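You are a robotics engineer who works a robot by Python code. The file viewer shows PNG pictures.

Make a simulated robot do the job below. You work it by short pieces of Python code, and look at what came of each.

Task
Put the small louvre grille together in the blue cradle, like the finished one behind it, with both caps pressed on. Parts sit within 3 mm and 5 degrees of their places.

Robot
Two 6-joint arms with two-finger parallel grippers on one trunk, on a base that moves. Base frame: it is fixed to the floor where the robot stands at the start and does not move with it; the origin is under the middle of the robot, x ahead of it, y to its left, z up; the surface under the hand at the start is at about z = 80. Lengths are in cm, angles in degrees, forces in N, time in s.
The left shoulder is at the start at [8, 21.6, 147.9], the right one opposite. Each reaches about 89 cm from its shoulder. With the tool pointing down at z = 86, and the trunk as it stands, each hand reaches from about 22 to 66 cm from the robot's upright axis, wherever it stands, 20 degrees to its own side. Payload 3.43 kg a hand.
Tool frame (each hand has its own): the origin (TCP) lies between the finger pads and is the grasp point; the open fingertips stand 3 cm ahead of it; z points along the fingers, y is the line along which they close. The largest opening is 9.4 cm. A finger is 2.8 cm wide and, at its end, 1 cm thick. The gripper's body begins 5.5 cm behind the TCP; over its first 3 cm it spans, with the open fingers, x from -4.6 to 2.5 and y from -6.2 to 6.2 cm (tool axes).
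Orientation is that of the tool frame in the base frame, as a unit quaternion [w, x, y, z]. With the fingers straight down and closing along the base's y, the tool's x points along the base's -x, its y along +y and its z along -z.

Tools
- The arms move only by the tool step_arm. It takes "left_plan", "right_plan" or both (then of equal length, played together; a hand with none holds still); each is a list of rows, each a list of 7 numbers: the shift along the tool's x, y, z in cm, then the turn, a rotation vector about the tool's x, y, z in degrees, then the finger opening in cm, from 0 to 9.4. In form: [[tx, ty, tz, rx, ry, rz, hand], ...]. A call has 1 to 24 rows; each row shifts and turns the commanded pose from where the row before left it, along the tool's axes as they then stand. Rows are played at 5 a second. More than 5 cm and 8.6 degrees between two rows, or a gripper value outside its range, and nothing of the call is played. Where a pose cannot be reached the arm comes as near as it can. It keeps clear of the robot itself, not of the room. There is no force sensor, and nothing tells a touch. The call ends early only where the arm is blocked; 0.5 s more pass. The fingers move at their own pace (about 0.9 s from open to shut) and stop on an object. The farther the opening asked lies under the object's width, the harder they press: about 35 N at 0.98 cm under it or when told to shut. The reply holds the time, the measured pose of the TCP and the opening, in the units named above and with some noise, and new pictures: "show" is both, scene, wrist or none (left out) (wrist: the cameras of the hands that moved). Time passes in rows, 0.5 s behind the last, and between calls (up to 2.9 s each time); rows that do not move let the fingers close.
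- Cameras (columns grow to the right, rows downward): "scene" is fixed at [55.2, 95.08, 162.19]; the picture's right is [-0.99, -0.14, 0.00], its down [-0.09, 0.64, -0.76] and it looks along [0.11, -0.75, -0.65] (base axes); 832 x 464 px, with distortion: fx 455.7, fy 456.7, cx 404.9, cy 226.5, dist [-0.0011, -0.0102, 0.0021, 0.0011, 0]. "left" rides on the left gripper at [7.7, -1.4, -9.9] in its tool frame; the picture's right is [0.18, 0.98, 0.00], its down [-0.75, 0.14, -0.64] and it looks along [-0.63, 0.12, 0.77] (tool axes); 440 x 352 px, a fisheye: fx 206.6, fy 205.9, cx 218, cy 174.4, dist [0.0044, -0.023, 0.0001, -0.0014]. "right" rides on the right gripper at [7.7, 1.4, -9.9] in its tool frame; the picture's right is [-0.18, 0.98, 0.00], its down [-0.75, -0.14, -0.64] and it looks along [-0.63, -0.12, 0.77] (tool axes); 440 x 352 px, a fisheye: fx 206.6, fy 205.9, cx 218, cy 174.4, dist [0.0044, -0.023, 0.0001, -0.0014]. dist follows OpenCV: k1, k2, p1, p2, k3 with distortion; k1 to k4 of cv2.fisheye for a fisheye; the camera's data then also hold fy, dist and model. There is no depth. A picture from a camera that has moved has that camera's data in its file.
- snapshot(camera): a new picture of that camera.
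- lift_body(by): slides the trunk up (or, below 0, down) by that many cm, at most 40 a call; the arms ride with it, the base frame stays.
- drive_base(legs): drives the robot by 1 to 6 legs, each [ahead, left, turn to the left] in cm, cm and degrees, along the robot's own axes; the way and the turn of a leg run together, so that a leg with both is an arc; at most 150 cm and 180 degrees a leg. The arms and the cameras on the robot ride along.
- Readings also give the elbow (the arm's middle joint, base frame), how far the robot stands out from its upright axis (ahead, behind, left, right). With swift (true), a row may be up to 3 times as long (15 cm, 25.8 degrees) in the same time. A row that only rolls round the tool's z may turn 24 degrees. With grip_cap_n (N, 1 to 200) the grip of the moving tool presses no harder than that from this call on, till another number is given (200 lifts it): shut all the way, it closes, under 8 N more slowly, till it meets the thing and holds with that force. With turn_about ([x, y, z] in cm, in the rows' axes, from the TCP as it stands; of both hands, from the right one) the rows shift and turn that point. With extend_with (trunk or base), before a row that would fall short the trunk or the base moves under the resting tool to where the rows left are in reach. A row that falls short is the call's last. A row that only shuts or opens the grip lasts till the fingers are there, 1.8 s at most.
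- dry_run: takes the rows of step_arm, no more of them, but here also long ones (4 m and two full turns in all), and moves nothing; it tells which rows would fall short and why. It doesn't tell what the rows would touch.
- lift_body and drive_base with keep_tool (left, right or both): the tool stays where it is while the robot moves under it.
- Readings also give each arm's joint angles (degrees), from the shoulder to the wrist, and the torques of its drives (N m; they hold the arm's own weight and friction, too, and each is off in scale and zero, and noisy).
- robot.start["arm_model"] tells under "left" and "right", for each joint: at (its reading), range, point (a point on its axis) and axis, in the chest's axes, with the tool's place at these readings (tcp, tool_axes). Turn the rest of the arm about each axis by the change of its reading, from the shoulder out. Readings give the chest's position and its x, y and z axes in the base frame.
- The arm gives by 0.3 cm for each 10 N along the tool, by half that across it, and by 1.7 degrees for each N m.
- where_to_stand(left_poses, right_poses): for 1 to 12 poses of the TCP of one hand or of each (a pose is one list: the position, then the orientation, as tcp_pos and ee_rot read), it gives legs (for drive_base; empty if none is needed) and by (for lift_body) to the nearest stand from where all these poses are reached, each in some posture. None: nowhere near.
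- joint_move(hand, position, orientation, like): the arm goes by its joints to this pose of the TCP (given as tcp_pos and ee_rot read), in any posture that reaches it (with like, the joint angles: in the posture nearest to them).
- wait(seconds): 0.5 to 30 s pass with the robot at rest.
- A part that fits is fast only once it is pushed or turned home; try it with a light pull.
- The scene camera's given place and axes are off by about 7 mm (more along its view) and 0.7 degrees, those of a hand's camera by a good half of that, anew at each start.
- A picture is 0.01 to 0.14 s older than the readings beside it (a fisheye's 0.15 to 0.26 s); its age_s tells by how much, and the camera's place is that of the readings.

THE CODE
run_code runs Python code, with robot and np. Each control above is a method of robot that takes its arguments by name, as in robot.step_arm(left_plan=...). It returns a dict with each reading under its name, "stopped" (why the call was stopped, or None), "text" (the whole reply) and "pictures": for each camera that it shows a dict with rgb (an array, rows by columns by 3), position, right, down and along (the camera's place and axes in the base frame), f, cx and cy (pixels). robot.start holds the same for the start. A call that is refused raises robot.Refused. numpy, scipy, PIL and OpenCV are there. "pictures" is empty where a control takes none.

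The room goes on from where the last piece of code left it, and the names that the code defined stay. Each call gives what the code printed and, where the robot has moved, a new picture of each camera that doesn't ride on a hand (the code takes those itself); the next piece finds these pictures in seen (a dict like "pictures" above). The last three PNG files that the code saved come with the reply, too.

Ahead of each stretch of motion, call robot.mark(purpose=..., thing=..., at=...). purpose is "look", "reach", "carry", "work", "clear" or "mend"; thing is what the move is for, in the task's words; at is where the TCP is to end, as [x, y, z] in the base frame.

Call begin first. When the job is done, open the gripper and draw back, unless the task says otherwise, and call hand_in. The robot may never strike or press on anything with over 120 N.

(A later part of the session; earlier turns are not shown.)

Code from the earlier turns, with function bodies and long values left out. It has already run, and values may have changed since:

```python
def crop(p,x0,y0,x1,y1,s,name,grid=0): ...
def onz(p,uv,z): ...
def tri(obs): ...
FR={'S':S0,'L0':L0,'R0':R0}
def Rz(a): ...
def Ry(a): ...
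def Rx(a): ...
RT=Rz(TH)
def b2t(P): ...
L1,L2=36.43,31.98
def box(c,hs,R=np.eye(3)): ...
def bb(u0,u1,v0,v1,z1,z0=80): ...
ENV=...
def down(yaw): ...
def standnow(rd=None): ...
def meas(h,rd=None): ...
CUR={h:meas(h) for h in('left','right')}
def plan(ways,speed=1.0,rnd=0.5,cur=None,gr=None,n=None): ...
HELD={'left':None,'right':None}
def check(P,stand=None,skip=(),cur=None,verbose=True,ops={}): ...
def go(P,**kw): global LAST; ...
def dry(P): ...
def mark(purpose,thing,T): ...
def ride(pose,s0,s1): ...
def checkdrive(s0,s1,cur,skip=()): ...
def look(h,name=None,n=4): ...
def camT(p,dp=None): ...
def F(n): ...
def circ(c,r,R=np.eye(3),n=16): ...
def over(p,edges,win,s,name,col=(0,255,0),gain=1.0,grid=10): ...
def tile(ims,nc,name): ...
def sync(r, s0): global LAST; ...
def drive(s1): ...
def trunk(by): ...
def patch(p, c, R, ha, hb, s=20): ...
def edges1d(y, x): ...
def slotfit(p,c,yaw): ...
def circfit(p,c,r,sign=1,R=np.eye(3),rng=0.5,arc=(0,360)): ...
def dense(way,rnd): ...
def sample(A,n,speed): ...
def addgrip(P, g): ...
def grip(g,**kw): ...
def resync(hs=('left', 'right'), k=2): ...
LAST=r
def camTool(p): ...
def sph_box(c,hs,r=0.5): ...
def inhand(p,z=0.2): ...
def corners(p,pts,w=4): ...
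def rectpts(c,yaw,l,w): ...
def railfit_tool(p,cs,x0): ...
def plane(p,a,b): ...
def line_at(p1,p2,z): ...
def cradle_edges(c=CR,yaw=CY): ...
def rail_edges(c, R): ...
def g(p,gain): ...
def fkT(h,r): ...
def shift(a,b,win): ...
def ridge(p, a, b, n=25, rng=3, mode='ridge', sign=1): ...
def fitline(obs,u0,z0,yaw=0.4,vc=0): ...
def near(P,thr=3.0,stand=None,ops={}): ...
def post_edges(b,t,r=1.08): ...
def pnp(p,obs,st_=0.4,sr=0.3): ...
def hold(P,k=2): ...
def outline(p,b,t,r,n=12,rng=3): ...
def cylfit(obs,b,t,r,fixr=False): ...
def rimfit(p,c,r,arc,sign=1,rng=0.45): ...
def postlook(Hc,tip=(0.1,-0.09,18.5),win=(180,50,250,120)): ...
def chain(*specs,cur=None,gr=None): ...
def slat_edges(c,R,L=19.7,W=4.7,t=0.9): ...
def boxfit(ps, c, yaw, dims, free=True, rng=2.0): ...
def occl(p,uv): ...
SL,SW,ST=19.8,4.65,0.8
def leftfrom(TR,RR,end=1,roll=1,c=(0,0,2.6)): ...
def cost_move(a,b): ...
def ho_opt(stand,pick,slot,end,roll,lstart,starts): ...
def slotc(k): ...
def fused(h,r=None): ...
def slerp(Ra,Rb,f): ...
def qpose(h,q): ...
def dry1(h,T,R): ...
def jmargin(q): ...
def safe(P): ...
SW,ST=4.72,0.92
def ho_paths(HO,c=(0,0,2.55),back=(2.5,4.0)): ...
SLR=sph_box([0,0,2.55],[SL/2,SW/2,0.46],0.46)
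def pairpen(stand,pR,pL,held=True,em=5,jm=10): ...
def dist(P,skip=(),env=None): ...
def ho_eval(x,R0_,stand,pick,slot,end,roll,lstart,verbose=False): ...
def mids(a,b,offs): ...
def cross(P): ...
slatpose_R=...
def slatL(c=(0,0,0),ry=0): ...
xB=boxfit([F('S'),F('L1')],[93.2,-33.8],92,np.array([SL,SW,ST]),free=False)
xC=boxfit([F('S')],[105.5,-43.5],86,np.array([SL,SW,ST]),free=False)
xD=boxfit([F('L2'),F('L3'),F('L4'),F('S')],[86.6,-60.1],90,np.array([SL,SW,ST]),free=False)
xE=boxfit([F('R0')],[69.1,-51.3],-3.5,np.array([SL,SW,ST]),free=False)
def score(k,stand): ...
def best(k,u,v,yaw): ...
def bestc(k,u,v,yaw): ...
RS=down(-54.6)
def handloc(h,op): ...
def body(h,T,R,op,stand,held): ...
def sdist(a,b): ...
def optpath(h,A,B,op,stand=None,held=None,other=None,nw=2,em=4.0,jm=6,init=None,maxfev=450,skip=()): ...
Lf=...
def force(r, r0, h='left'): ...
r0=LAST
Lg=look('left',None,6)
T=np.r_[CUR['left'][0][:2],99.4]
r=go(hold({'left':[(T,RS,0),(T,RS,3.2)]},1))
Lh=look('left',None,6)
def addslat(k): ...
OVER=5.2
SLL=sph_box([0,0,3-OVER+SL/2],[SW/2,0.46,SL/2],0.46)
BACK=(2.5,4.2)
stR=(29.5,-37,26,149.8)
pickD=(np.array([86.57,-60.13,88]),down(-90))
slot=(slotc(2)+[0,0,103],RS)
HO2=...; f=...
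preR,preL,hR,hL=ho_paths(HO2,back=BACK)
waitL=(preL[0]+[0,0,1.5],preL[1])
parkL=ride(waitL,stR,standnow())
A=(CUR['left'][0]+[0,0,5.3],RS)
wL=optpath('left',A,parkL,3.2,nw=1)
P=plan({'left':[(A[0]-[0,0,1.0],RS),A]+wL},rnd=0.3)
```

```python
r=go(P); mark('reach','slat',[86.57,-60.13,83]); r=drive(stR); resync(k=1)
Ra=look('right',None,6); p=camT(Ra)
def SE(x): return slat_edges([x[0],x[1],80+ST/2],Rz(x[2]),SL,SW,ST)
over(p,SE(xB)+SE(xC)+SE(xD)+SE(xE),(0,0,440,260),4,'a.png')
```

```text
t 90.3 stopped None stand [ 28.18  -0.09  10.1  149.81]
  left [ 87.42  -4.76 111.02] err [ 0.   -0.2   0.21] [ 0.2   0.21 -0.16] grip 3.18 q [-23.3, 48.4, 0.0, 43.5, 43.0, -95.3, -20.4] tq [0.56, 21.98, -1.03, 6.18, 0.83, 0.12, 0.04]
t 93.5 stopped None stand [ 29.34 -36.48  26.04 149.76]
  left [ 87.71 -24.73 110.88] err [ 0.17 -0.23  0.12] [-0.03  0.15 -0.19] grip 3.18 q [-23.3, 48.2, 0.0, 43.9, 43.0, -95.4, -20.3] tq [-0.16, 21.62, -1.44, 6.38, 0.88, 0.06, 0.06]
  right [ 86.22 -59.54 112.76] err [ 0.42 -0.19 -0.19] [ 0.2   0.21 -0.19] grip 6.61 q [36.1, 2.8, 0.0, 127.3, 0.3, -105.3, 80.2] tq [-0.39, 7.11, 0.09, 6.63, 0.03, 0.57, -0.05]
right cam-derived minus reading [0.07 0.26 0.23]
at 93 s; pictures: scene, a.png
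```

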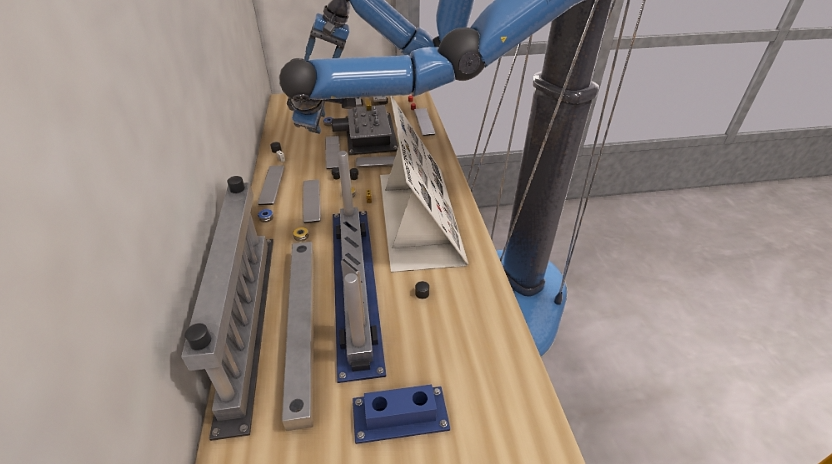

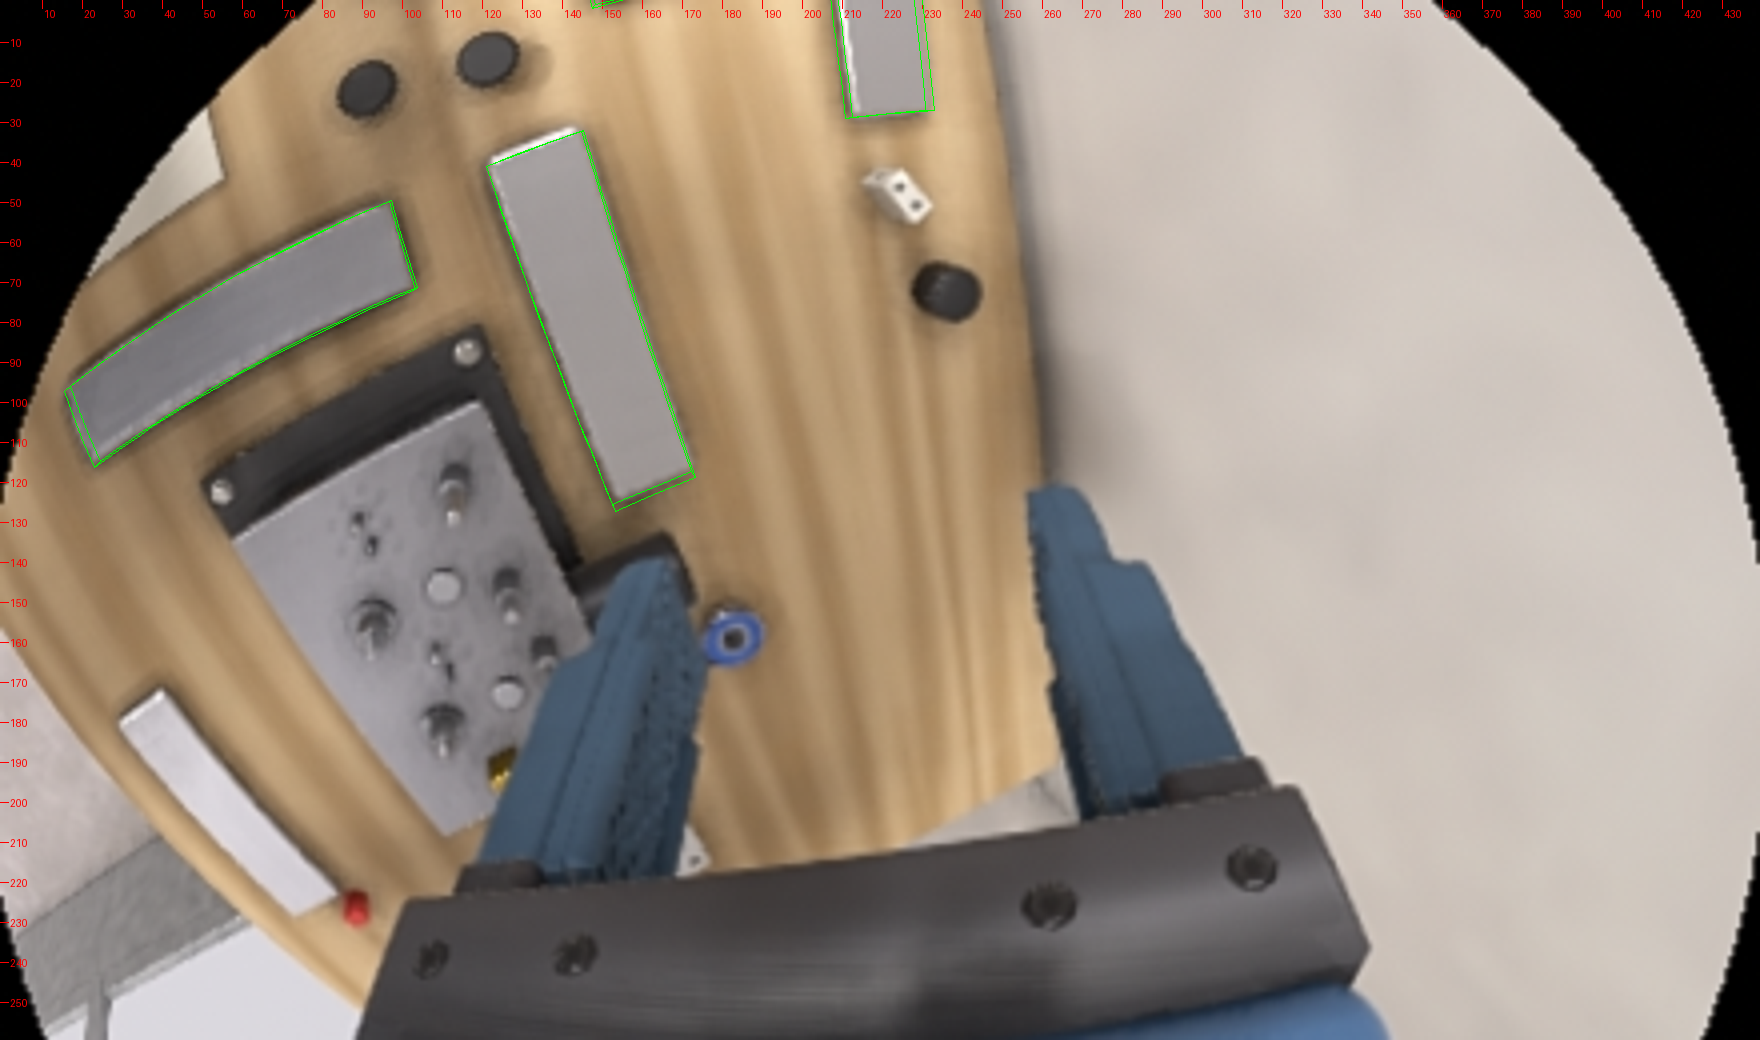

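```python
FR['R5']=Ra; pS0=F('S')
print(tri([(pS0,[350.5,137.3]),(p,[119,99.5])]),tri([(pS0,[391,133.3]),(p,[57.5,134])]),onz(p,[[111,208],[120,80.5],[49.5,119]],80.4))
print('pin tops',tri([(F('L2'),[109.5,12.3]),(p,[113.5,129])]))
print('knobs',tri([(pS0,[335.8,170]),(p,[121.5,14])]),tri([(pS0,[353.3,170.5]),(p,[91,21.7])]))
print('white',tri([(pS0,[280,152.5]),(p,[226.5,48.5])]),onz(p,[[215.5,44],[219,49]],80),'cap2',tri([(pS0,[275.3,144.3]),(p,[238,73]),(F('L3'),[295,41.8]),(F('L4'),[376,81])]))
xD=boxfit([p],xD[:2],xD[2],np.array([SL,SW,ST]),free=False,rng=3); xE=boxfit([p,F('R0')],xE[:2],xE[2],np.array([SL,SW,ST]),free=False,rng=3); xC=boxfit([p,pS0],xC[:2],xC[2],np.array([SL,SW,ST]),free=False,rng=3)
```

```text
(array([ 80.22, -60.07,  85.01]), [array([-0.3,  0.1]), array([-0.4,  0.2])]) (array([ 66.71, -60.07,  85.35]), [array([-0.3,  0.2]), array([-0.4,  0.5])]) [[ 64.61 -86.    80.4 ]
 [ 81.49 -57.65  80.4 ]
 [ 64.67 -57.45  80.4 ]]
pin tops (array([ 77.87, -62.96,  90.26]), [array([ 0.9, -0.6]), array([-0.4,  1. ])])
knobs (array([ 85.57, -45.1 ,  82.45]), [array([-0.2,  0. ]), array([-0.4,  0.1])]) (array([ 80.17, -44.03,  82.45]), [array([-0.1,  0. ]), array([-0.1,  0.1])])
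white (array([103.49, -58.01,  82.52]), [array([-0.1, -0.1]), array([-0.2,  0. ])]) [[102.43 -56.88  80.  ]
 [103.   -58.2   80.  ]] cap2 (array([105.62, -64.5 ,  81.95]), [array([-0. ,  0.1]), array([0.3, 0.6]), array([0.3, 0.1]), array([-0.4, -2.2])])
slat [ 86.67 -59.73  90.52  19.8    4.72   0.92] med res 0.2 43
slat [ 69.42 -51.43  -3.57  19.8    4.72   0.92] med res 0.19 71
slat [105.33 -43.77  85.26  19.8    4.72   0.92] med res 0.37 57
at 93 s; pictures: none, as the robot has not moved
```

```python
for k in('wire','motor','knob1','knob2','white'): ENV.pop(k)
ENV.update(wbase=bb(64.6,81.5,-86,-57.5,80.7),wtop=bb(66.6,80.3,-83,-60,85.3),wpins=bb(68.5,78.7,-83,-61.5,90.5),motor=bb(80,87,-78,-73,85.5),
           knob1=bb(84.1,87,-46.6,-43.6,82.5),knob2=bb(78.7,81.7,-45.5,-42.5,82.5),white=bb(102.2,104.8,-59.5,-56.5,82.6))
def zfk(h,r=None):
    r=r or LAST; return fkT(h,r)[2]+150.73-r['trunk travel left (down, up)'][1]
def zsync(h):
    z=(meas(h)[0][2]+zfk(h))/2; print(h,'z: read %.2f fk %.2f tracked %.2f'%(meas(h)[0][2],zfk(h),CUR[h][0][2])); T=CUR[h][0].copy(); T[2]=(T[2]+2*z)/3; CUR[h]=(T,CUR[h][1])
zsync('right'); zsync('left')
def pickplan(G,RG,way=None,op=6.4):
    A=(G+[0,0,7],RG); w=way if way is not None else optpath('right',CUR['right'],A,op,nw=1,em=3)
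    P=chain(({'right':[w[0]+(op,)]+w[1:]+[(G+[0,0,1.0],RG)]},dict(rnd=0.35)),({'right':[(G,RG)]},dict(n=2)))
    check(P); near(P,3); return safe(P)
G=np.array([86.62,-59.95,82.97]); RG=down(-89.8)
P=pickplan(G,RG)
mark('reach','slat',G); r=go(addgrip(hold(P,1),{'right':0})); print(zfk('right'))
def inhandR(name='a.png'):
    Rc=look('right',None,4); pt=camTool(Rc)
    # the +x end and both long edges of the slat in the right hand
    over(pt,slat_edges([-0.1,0,2.55],np.eye(3),SL,SW,ST),(110,0,290,220),5,name); return Rc
Rb=inhandR()
```

```text
right z: read 112.76 fk 112.76 tracked 112.76
left z: read 110.88 fk 110.85 tracked 110.88
right path cost 5.2 (straight 4.9) [[86.0, -60.0, 101.0]]
left joint (19.9, 'j6', 0) arm (14.43, 'sheet', 0) hand (6.18, 'postR', 0) held (99,) dq 1 q [-23.  49.   0.  43.  43. -95. -21.]
right joint (10.3, 'j6', 0) arm (8.31, 'sheet', 9) hand (0.07, 'table', 10) held (99,) dq 12 q [ 37.  13.   0.  62.   0. -75.  79.]
rows 11 between arms 20.0
right near {('hand', 'wtop'): (1.42, 9), ('hand', 'table'): (0.07, 10), ('hand', 'wbase'): (0.92, 10), ('hand', 'wpins'): (2.93, 8)}
t 97.2 stopped None stand [ 29.43 -36.8   26.02 149.81]
  right [ 86.68 -60.06  82.94] err [ 0.06 -0.11 -0.03] [ 0.3  -0.21 -0.1 ] grip 4.73 q [36.5, 12.6, 0.0, 62.5, 0.3, -75.1, 79.2] tq [-0.5, 10.08, 0.1, 6.33, 0.19, 0.11, -0.03]
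82.95300965406857
right cam-derived minus reading [0.02 0.14 0.27]
at 97 s; pictures: scene, a.png
```

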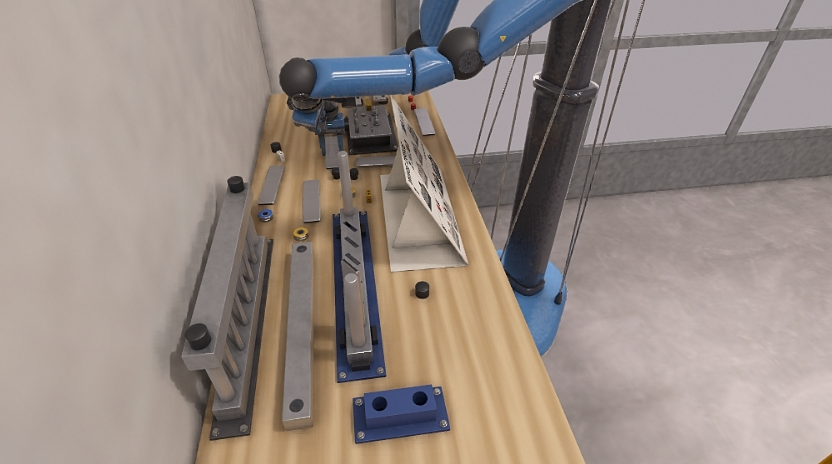

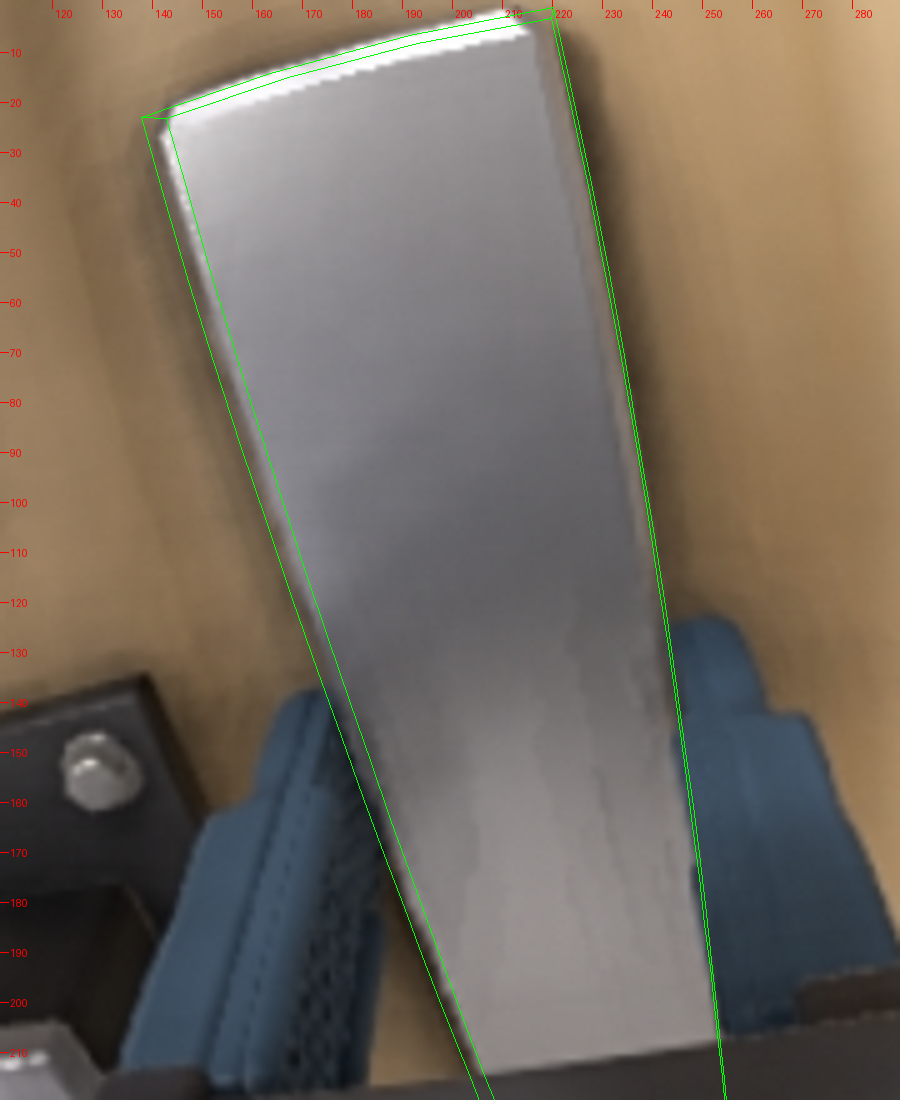

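```python
HELD['right']=SLR
def to_handover(HO,c=(-0.1,0,2.55),lift=5.0,nw=1,init=None,lnw=0,linit=None):
    preR,preL,hR,hL=ho_paths(HO,c=c,back=BACK)
    A=(CUR['right'][0]+[0,0,lift],CUR['right'][1]); B=(preR[0]-2.0*preR[1][:,0],preR[1])
    _,a,b=body('left',*preL,3.2,standnow(),None); ob=np.vstack([a,b])
    w=optpath('right',A,B,4.7,held=SLR,nw=nw,em=3.5,other=(lambda f:ob,3.0),init=init)
    wl=[preL] if lnw==0 else optpath('left',CUR['left'],preL,3.2,nw=lnw,em=3.5,init=linit)
    PR=plan({'right':[A]+w+[preR]},rnd=0.35); n=len(PR['right']); PL=plan({'left':wl},rnd=0.35); m=len(PL['left'])
    if m>n: PR=plan({'right':[A]+w+[preR]},rnd=0.35,n=m); n=m
    P={'right':PR['right'],'left':PL['left']+[PL['left'][-1]]*(n-m)}
    c_=check(P); near(P,3); cr=cross(P)
    assert cr>1.0 and min(c_['left'][0][0],c_['right'][0][0])>0.5 and c_['between']>3
    return safe(P),hR,hL
def holook(c=(-0.1,0,2.55)):
    Lc=look('left',None,4); Rc=look('right',None,4); cc,R=slatpose_R(Rc,c); E=slat_edges(cc,R,SL,SW,ST)
    TLm,RLm=b2t(Lc['T']),RT.T@Lc['R']; print('slat end in left axes',(cc+R[:,0]*SL/2-TLm)@RLm,'axis',(-R[:,0]@RLm*57.3).round(2))
    a=over(camT(Lc),E,(170,50,260,190),7,'t.png'); b=over(camT(Rc),E,(110,0,280,200),5,'t.png'); tile([a,b],2,'a.png'); return Lc,Rc
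HO2=((HO2[0][0]+[-0.6,0,0],HO2[0][1]),None)
P,hR,hL=to_handover(HO2)
mark('carry','slat',hR[0]); r=go(hold(P,2)); Lc,Rc=holook()
```

```text
right path cost 6.7 (straight 6.2) [[86.0, -49.0, 93.0]]
left joint (21.0, 'j6', 0) arm (13.25, 'sheet', 0) hand (5.02, 'postR', 0) held (99,) dq 2 q [-23.  47.   0.  44.  43. -94. -21.]
right joint (27.4, 'j6', 3) arm (5.11, 'sheet', 9) hand (1.06, 'table', 0) held (1.05, 'table', 0) dq 8 q [ 22.  -4.   0. 102.  44. -73. 100.]
rows 10 between arms 9.0
right near {('hand', 'table'): (1.06, 0), ('hand', 'wpins'): (2.93, 0), ('held', 'table'): (1.05, 0), ('held', 'wbase'): (2.83, 0)}
left near {}
held part to other hand [34.2, 32.0, 27.6, 22.9, 18.3, 13.8, 9.5, 5.5, 3.1, 2.3]
t 99.7 stopped None stand [ 29.44 -36.81  26.02 149.81]
  right [ 85.69 -36.88 100.43] err [-0.06 -0.25 -0.02] [ 0.23 -0.06 -0.  ] grip 4.73 q [22.8, -4.8, 0.0, 102.0, 43.9, -72.8, 99.7] tq [0.04, 6.55, -0.07, 7.54, 1.06, 0.55, -0.08]
  left [ 87.1  -25.42 109.2 ] err [ 0.03 -0.28 -0.04] [ 0.14  0.22 -0.18] grip 3.18 q [-23.7, 46.6, 0.0, 44.0, 42.9, -94.0, -21.1] tq [0.37, 20.7, -0.96, 6.82, 0.78, 0.08, 0.21]
left cam-derived minus reading [-0.07 -0.03  0.05]
right cam-derived minus reading [ 0.1  -0.02  0.13]
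slat end in left axes [-0.04 -0.05  4.42] axis [-0.25  0.22 57.3 ]
at 100 s; pictures: scene, t.png, a.png
```

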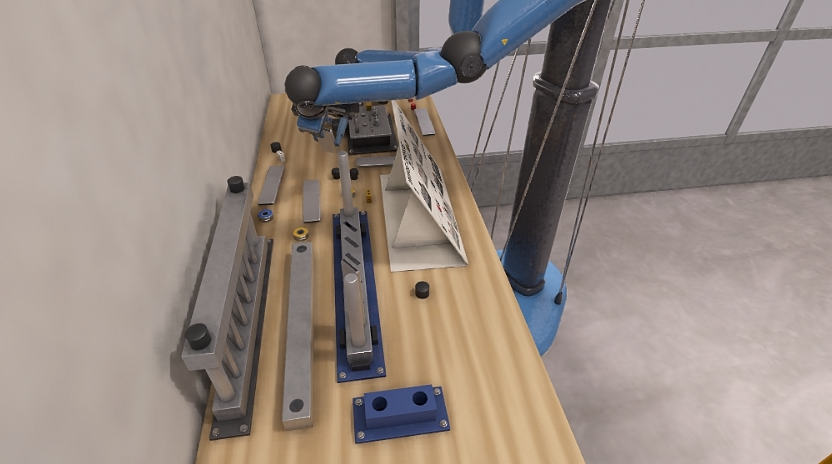

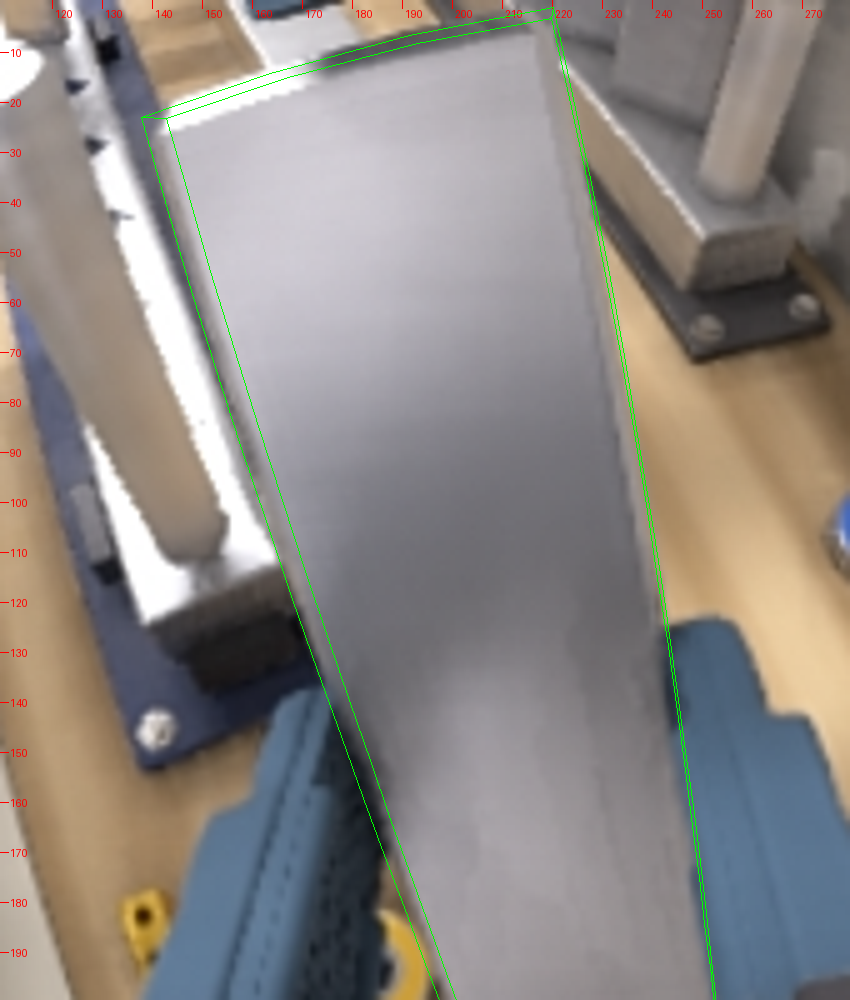

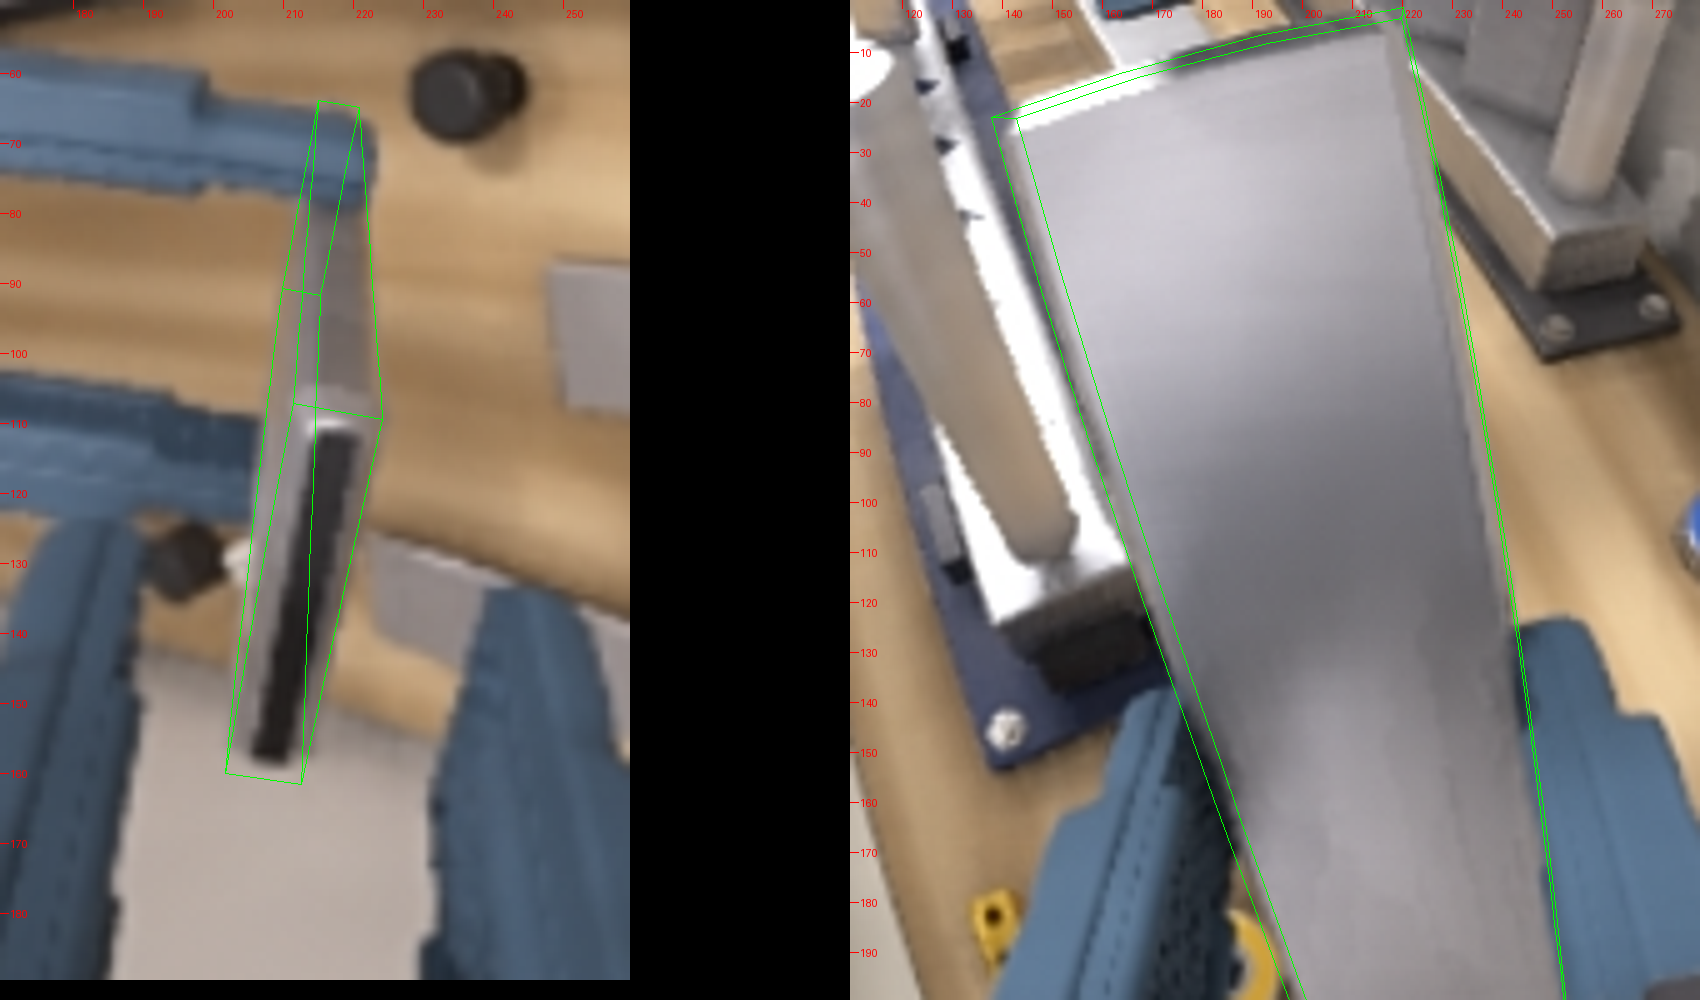

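```python
def handover(hR,hL):
    P=plan({'right':[hR],'left':[hL]},n=4); safe(P)
    mark('reach','slat',hL[0]); r=go(addgrip(P,{'left':0}))
    assert 1.25<r['left_grip_width']<1.5 and not r['stopped']
    r=go({'right':[CUR['right']+(6.4,)]}); HELD['right']=None; HELD['left']=SLL
handover(hR,hL); resync(k=4)
ZT=3-OVER+SL   # slat tip in the left tool axes
def to_slot(k,nextR,nwR=2,initR=None,initL=None):
    TS=slotc(k)+[0,0,84.63+0.85+ZT]; A=(CUR['right'][0]-3*CUR['right'][1][:,2],CUR['right'][1])
    wL=optpath('left',CUR['left'],(TS+[0.8,-1.2,0.5],RS),1.4,held=SLL,nw=2,em=2.8,init=initL)+[(TS,RS)]
    wR=optpath('right',A,nextR,6.4,nw=nwR,em=3.5,init=initR)
    PL=plan({'left':wL},rnd=0.3); PR=plan({'right':[A]+wR},rnd=0.35)
    l=[CUR['left']+(0,)]*2+PL['left']; r_=PR['right']; n=max(len(l),len(r_))
    P={'left':l+[l[-1]]*(n-len(l)),'right':r_+[r_[-1]]*(n-len(r_))}
    c_=check(P); near(P,3); cr=cross(P)
    assert cr>0.5 and min(c_['left'][0][0],c_['right'][0][0])>0.5 and c_['between']>3
    return safe(P),TS
GE=np.array([69.43,-51.45,82.97]); RE=down(-3.7)
P,TS=to_slot(1,(GE+[0,0,7],RE))
```

```text
t 101.5 stopped None stand [ 29.45 -36.8   26.02 149.81]
  right [ 85.69 -35.02 102.27] err [-0.15 -0.09 -0.  ] [ 0.23 -0.06 -0.  ] grip 4.73 q [19.7, -4.3, 0.0, 104.9, 42.0, -73.2, 104.4] tq [0.07, 7.31, -0.01, 7.82, 0.95, 0.68, -0.04]
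  left [ 86.88 -28.14 106.21] err [-0.06 -0.13  0.04] [-0.03  0.15 -0.15] grip 1.36 q [-26.4, 47.8, 0.0, 36.2, 43.0, -87.4, -23.6] tq [0.41, 20.26, -0.79, 6.6, 0.68, -0.27, 0.09]
t 102.3 stopped None stand [ 29.44 -36.8   26.02 149.81]
  right [ 85.7  -35.02 102.46] err [-0.14 -0.1   0.19] [ 0.2  -0.21 -0.07] grip 6.41 q [19.7, -4.2, 0.0, 104.9, 41.9, -73.3, 104.5] tq [-0.31, 5.87, 0.33, 7.45, 0.9, 0.55, -0.02]
left path cost 9.1 (straight 7.7) [[89.0, -15.0, 108.0], [85.0, 0.0, 108.0]]
right path cost 13.9 (straight 12.9) [[83.0, -45.0, 100.0], [75.0, -52.0, 93.0]]
left joint (8.0, 'j4', 5) arm (12.24, 'sheet', 0) hand (2.43, 'slat0', 12) held (0.78, 'rail', 12) dq 8 q [ -4.  43.   0.  49.  -0. -92. -77.]
right joint (12.8, 'j6', 8) arm (4.24, 'sheet', 15) hand (3.06, 'sheet', 15) held (99,) dq 10 q [ 23. -19.   0. 109.   0. -90.   7.]
rows 16 between arms 4.0
left near {('held', 'postR'): (2.63, 4), ('held', 'rail'): (0.78, 12), ('held', 'slat0'): (2.55, 12), ('hand', 'slat0'): (2.43, 12)}
right near {}
held part to other hand [1.1, 2.4, 3.6, 6.3, 10.9, 16.8, 23.3, 30.3, 37.5, 44.7, 50.7, 53.6, 54.7, 54.8, 54.7, 54.6]
at 102 s; pictures: scene
```

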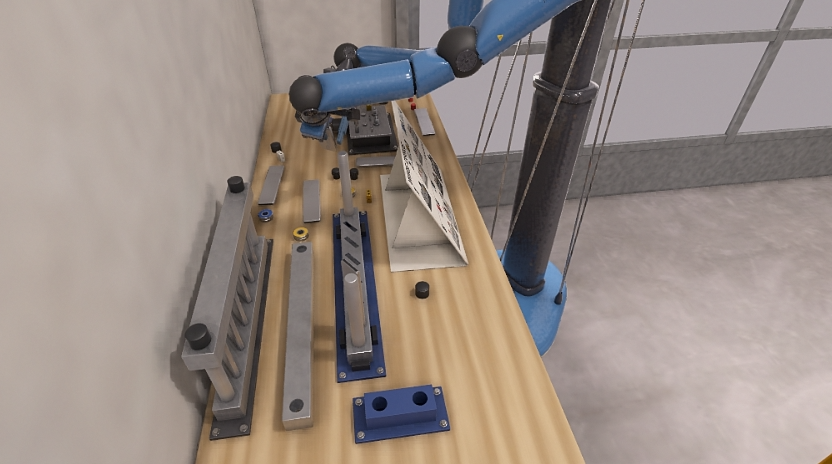

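```python
import inspect
print(len(P['left']),P['left'][-1][0],P['right'][-1][0],TS)
safe(P)
mark('carry','slat',TS); r=go(hold(P,2)); r0=r
Lc=look('left',None,4)
E_=slatL(); TLm,RLm=b2t(Lc['T']),RT.T@Lc['R']
print(TLm-TS)
```

```text
16 [ 82.04   8.8  103.08] [ 69.43 -51.45  89.97] [ 82.04   8.8  103.08]
t 106.0 stopped None stand [ 29.47 -36.79  26.02 149.81]
  left [ 81.98   8.71 103.04] err [-0.06 -0.09 -0.04] [ 0.12 -0.23  0.43] grip 1.36 q [-3.6, 42.8, 0.0, 49.9, 0.0, -92.5, -76.6] tq [0.35, 21.53, -1.1, 6.79, 0.04, 0.11, 0.12]
  right [ 69.48 -51.41  90.07] err [0.05 0.04 0.1 ] [-0.21  0.15 -0.01] grip 6.41 q [23.0, -18.9, 0.0, 108.8, -0.2, -90.1, 6.7] tq [-0.09, 0.68, 0.08, 7.0, 0.2, -0.05, -0.06]
left cam-derived minus reading [-0.01 -0.05 -0.07]
[-0.07 -0.11 -0.08]
at 106 s; pictures: scene
```

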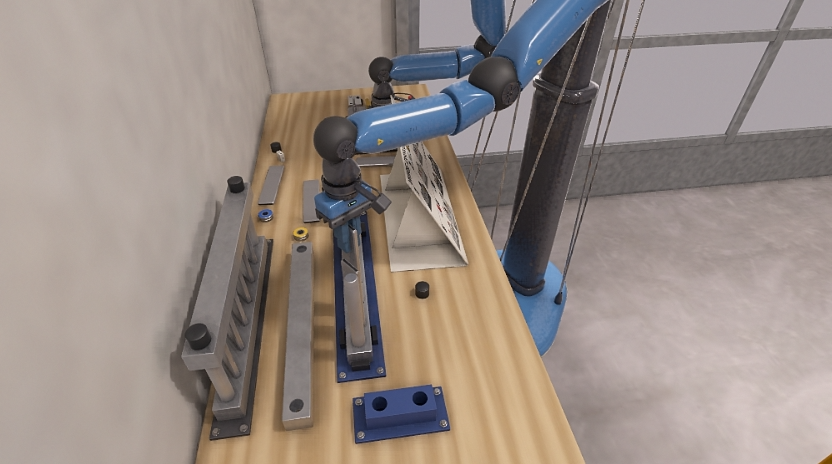

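```python
def slotlook(Lc,name='a.png'):
    E=rail_edges(np.r_[slotc(2.5)[:2],84.63],Rz(0.4))
    a=over(camT(Lc),E,(185,50,245,120),9,'t.png'); b=over(camTool(Lc),slatL(),(185,50,245,120),9,'t.png'); c=crop(Lc,185,50,245,120,9,'t.png')
    tile([a,b,c],3,name)
slotlook(Lc); crop(Lc,100,0,340,260,3,'b.png')
```

```text
at 106 s; pictures: t.png, a.png, b.png
```

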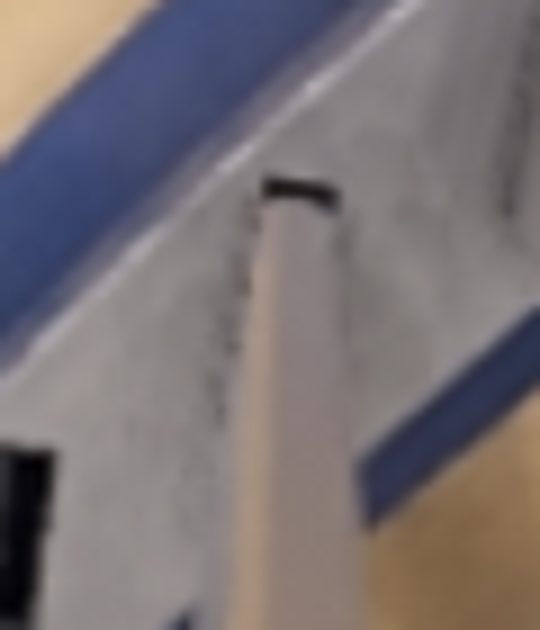

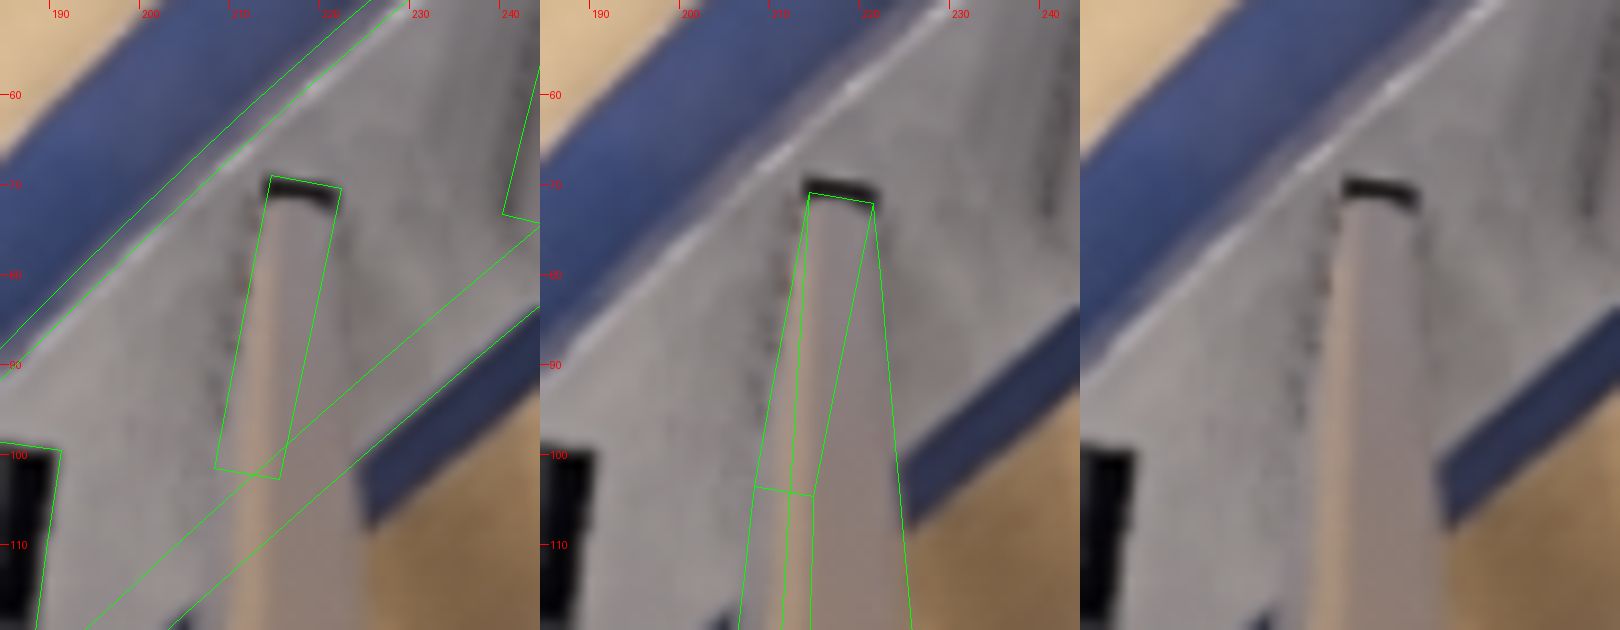

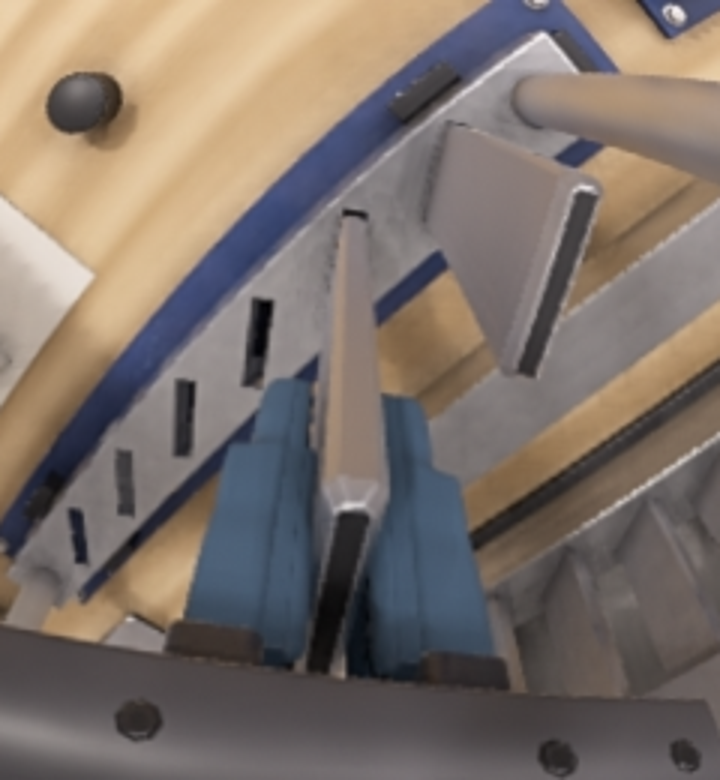

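```python
def mv(h,d,n=None,g=None,speed=1.0):
    T,R=CUR[h]; return plan({h:[(T+np.array(d,float),R,g)]},n=n,speed=speed)
mark('carry','slat',[TS[0],TS[1],98.3])
r=go(safe(mv('left',[0.03,0.04,-1.7],n=3))); f=force(r,r0); print(f)
if max(f)<4:
    r=go(safe(mv('left',[0,0,98.15-CUR['left'][0][2]],n=4))); print(force(r,r0),zfk('left'))
Lc=look('left',None,2); crop(Lc,100,0,340,260,3,'b.png')
```

```text
t 107.0 stopped None stand [ 29.42 -36.78  26.02 149.81]
  left [ 82.1    8.76 101.33] err [ 0.03 -0.08 -0.05] [ 0.12 -0.23  0.43] grip 1.36 q [-3.6, 43.6, 0.0, 45.5, 0.0, -88.8, -76.6] tq [0.38, 22.01, -1.29, 6.53, 0.05, 0.23, 0.05]
(np.float64(0.7), np.float64(-0.7))
t 108.1 stopped None stand [ 29.39 -36.83  26.02 149.81]
  left [82.01  8.7  98.33] err [-0.06 -0.14  0.18] [ 0.19 -0.13  0.43] grip 1.36 q [-3.6, 45.6, 0.0, 35.8, 0.0, -81.3, -76.6] tq [0.44, 20.94, -0.97, 6.15, -0.02, 0.04, 0.16]
(np.float64(1.4), np.float64(1.1)) 98.14812178452024
left cam-derived minus reading [ 0.03  0.08 -0.08]
at 108 s; pictures: scene, b.png
```

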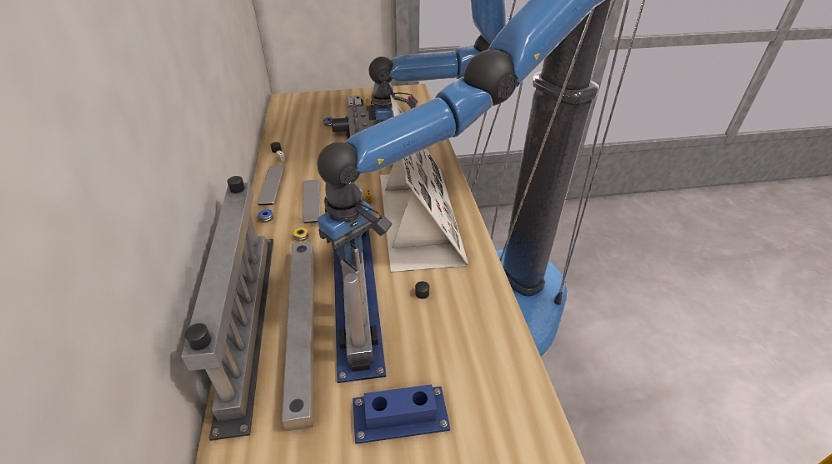

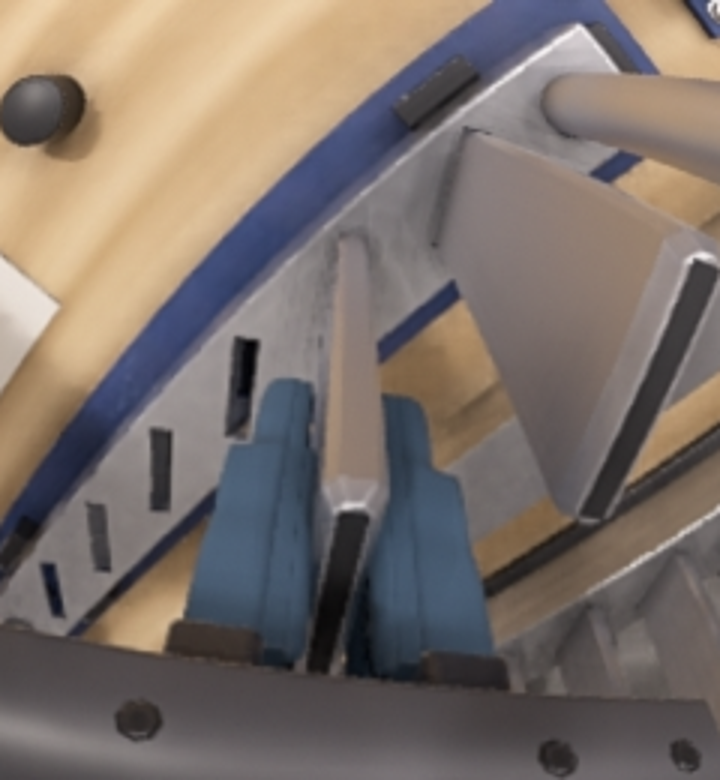

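```python
Lc=look('left',None,4); p=camT(Lc)
def stand_edges(k,ztop): return slat_edges(slotc(k)+[0,0,ztop-SL/2],Rz(-54.6)@np.array([[0,1,0],[0,0,1],[1,0,0.]]),SL,SW,ST)
print(SL,SW,ST,OVER,ZT)
a=over(p,stand_edges(0,100.7),(230,20,350,190),5,'t.png'); b=over(p,stand_edges(0,100.3),(230,20,350,190),5,'t.png'); c=over(camTool(Lc),slatL(),(170,60,260,230),5,'t.png'); tile([a,b,c],3,'a.png')
print(b2t(Lc['T']))
```

```text
left cam-derived minus reading [ 0.03  0.08 -0.08]
19.8 4.72 0.92 5.2 17.6
[82.02  8.74 98.29]
at 108 s; pictures: t.png, a.png
```

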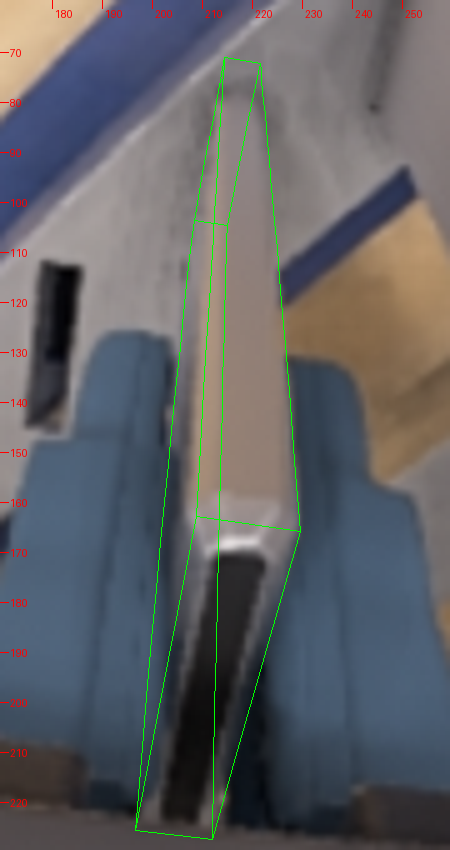

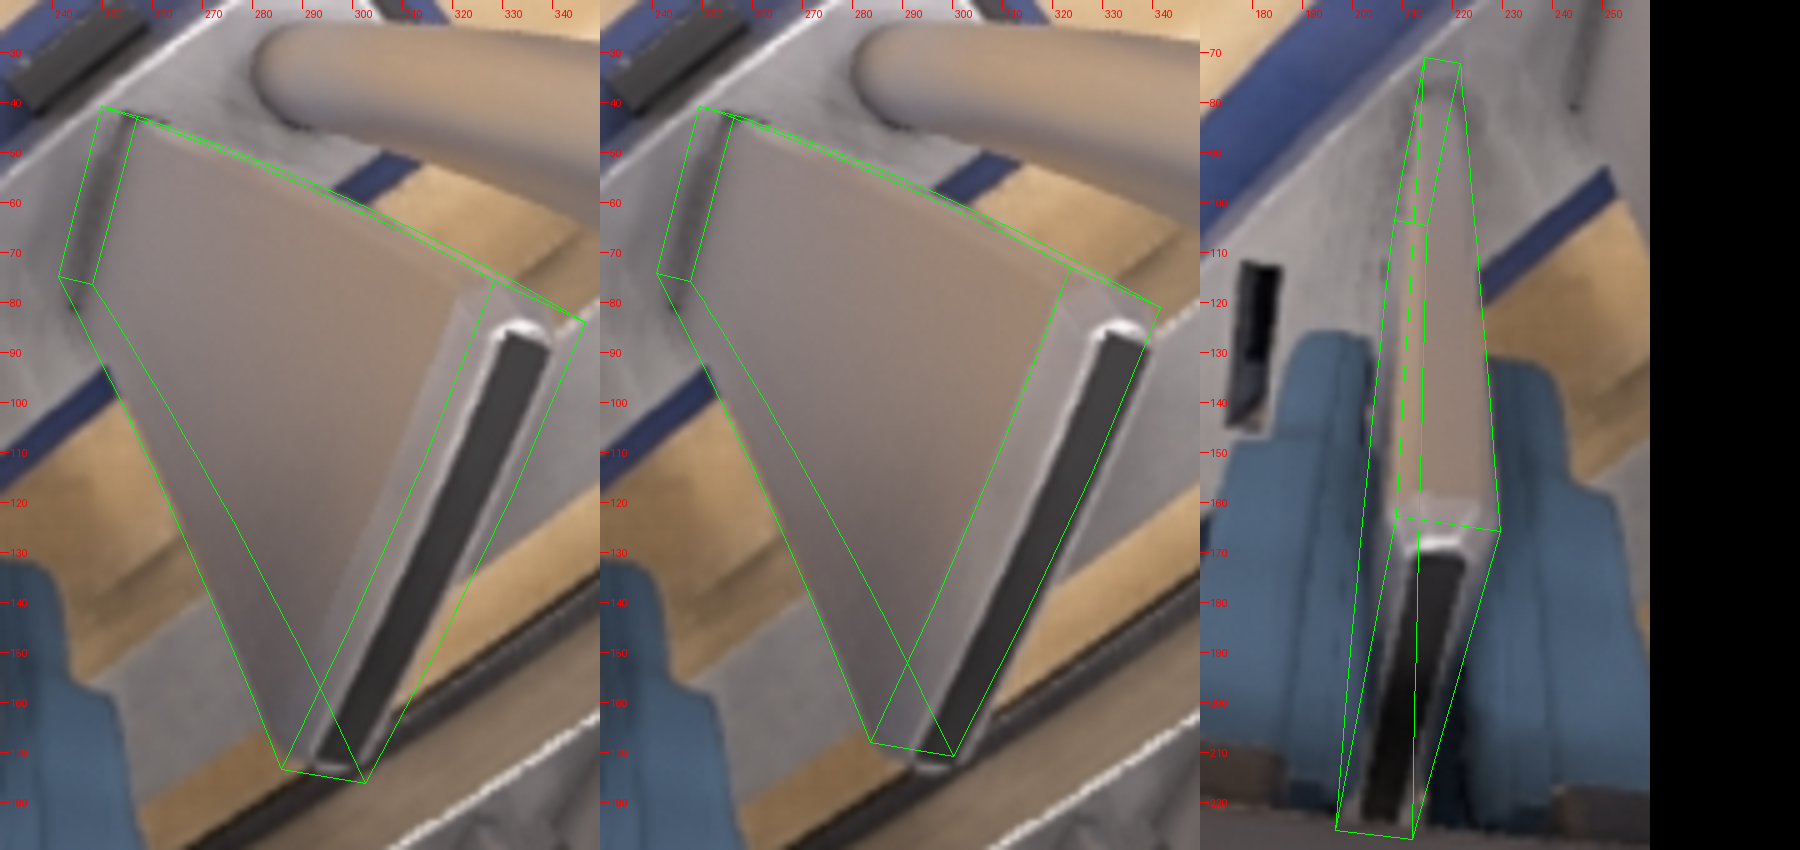

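```python
mark('work','slat',CUR['left'][0]-[0,0,0.35])
r=go(safe(mv('left',[0,0,-0.35],n=2))); print(force(r,r0),zfk('left'))
Lc=look('left',None,4); print(b2t(Lc['T'])); p=camT(Lc)
a=over(p,stand_edges(0,100.7),(230,20,350,190),5,'t.png'); c=over(camTool(Lc),slatL(),(170,60,260,230),5,'t.png'); tile([a,c],2,'a.png')
```

```text
t 108.7 stopped None stand [ 29.33 -36.85  26.02 149.83]
  left [82.01  8.67 98.32] err [-0.06 -0.17  0.52] [ 0.21 -0.29  0.43] grip 1.36 q [-3.6, 45.8, 0.0, 35.5, -0.1, -81.0, -76.6] tq [0.95, 17.39, -0.9, 4.68, 0.06, 0.14, 0.03]
(np.float64(6.1), np.float64(7.1)) 98.19417346963115
left cam-derived minus reading [ 0.03  0.08 -0.08]
[82.02  8.71 98.28]
at 109 s; pictures: scene, t.png, a.png
```

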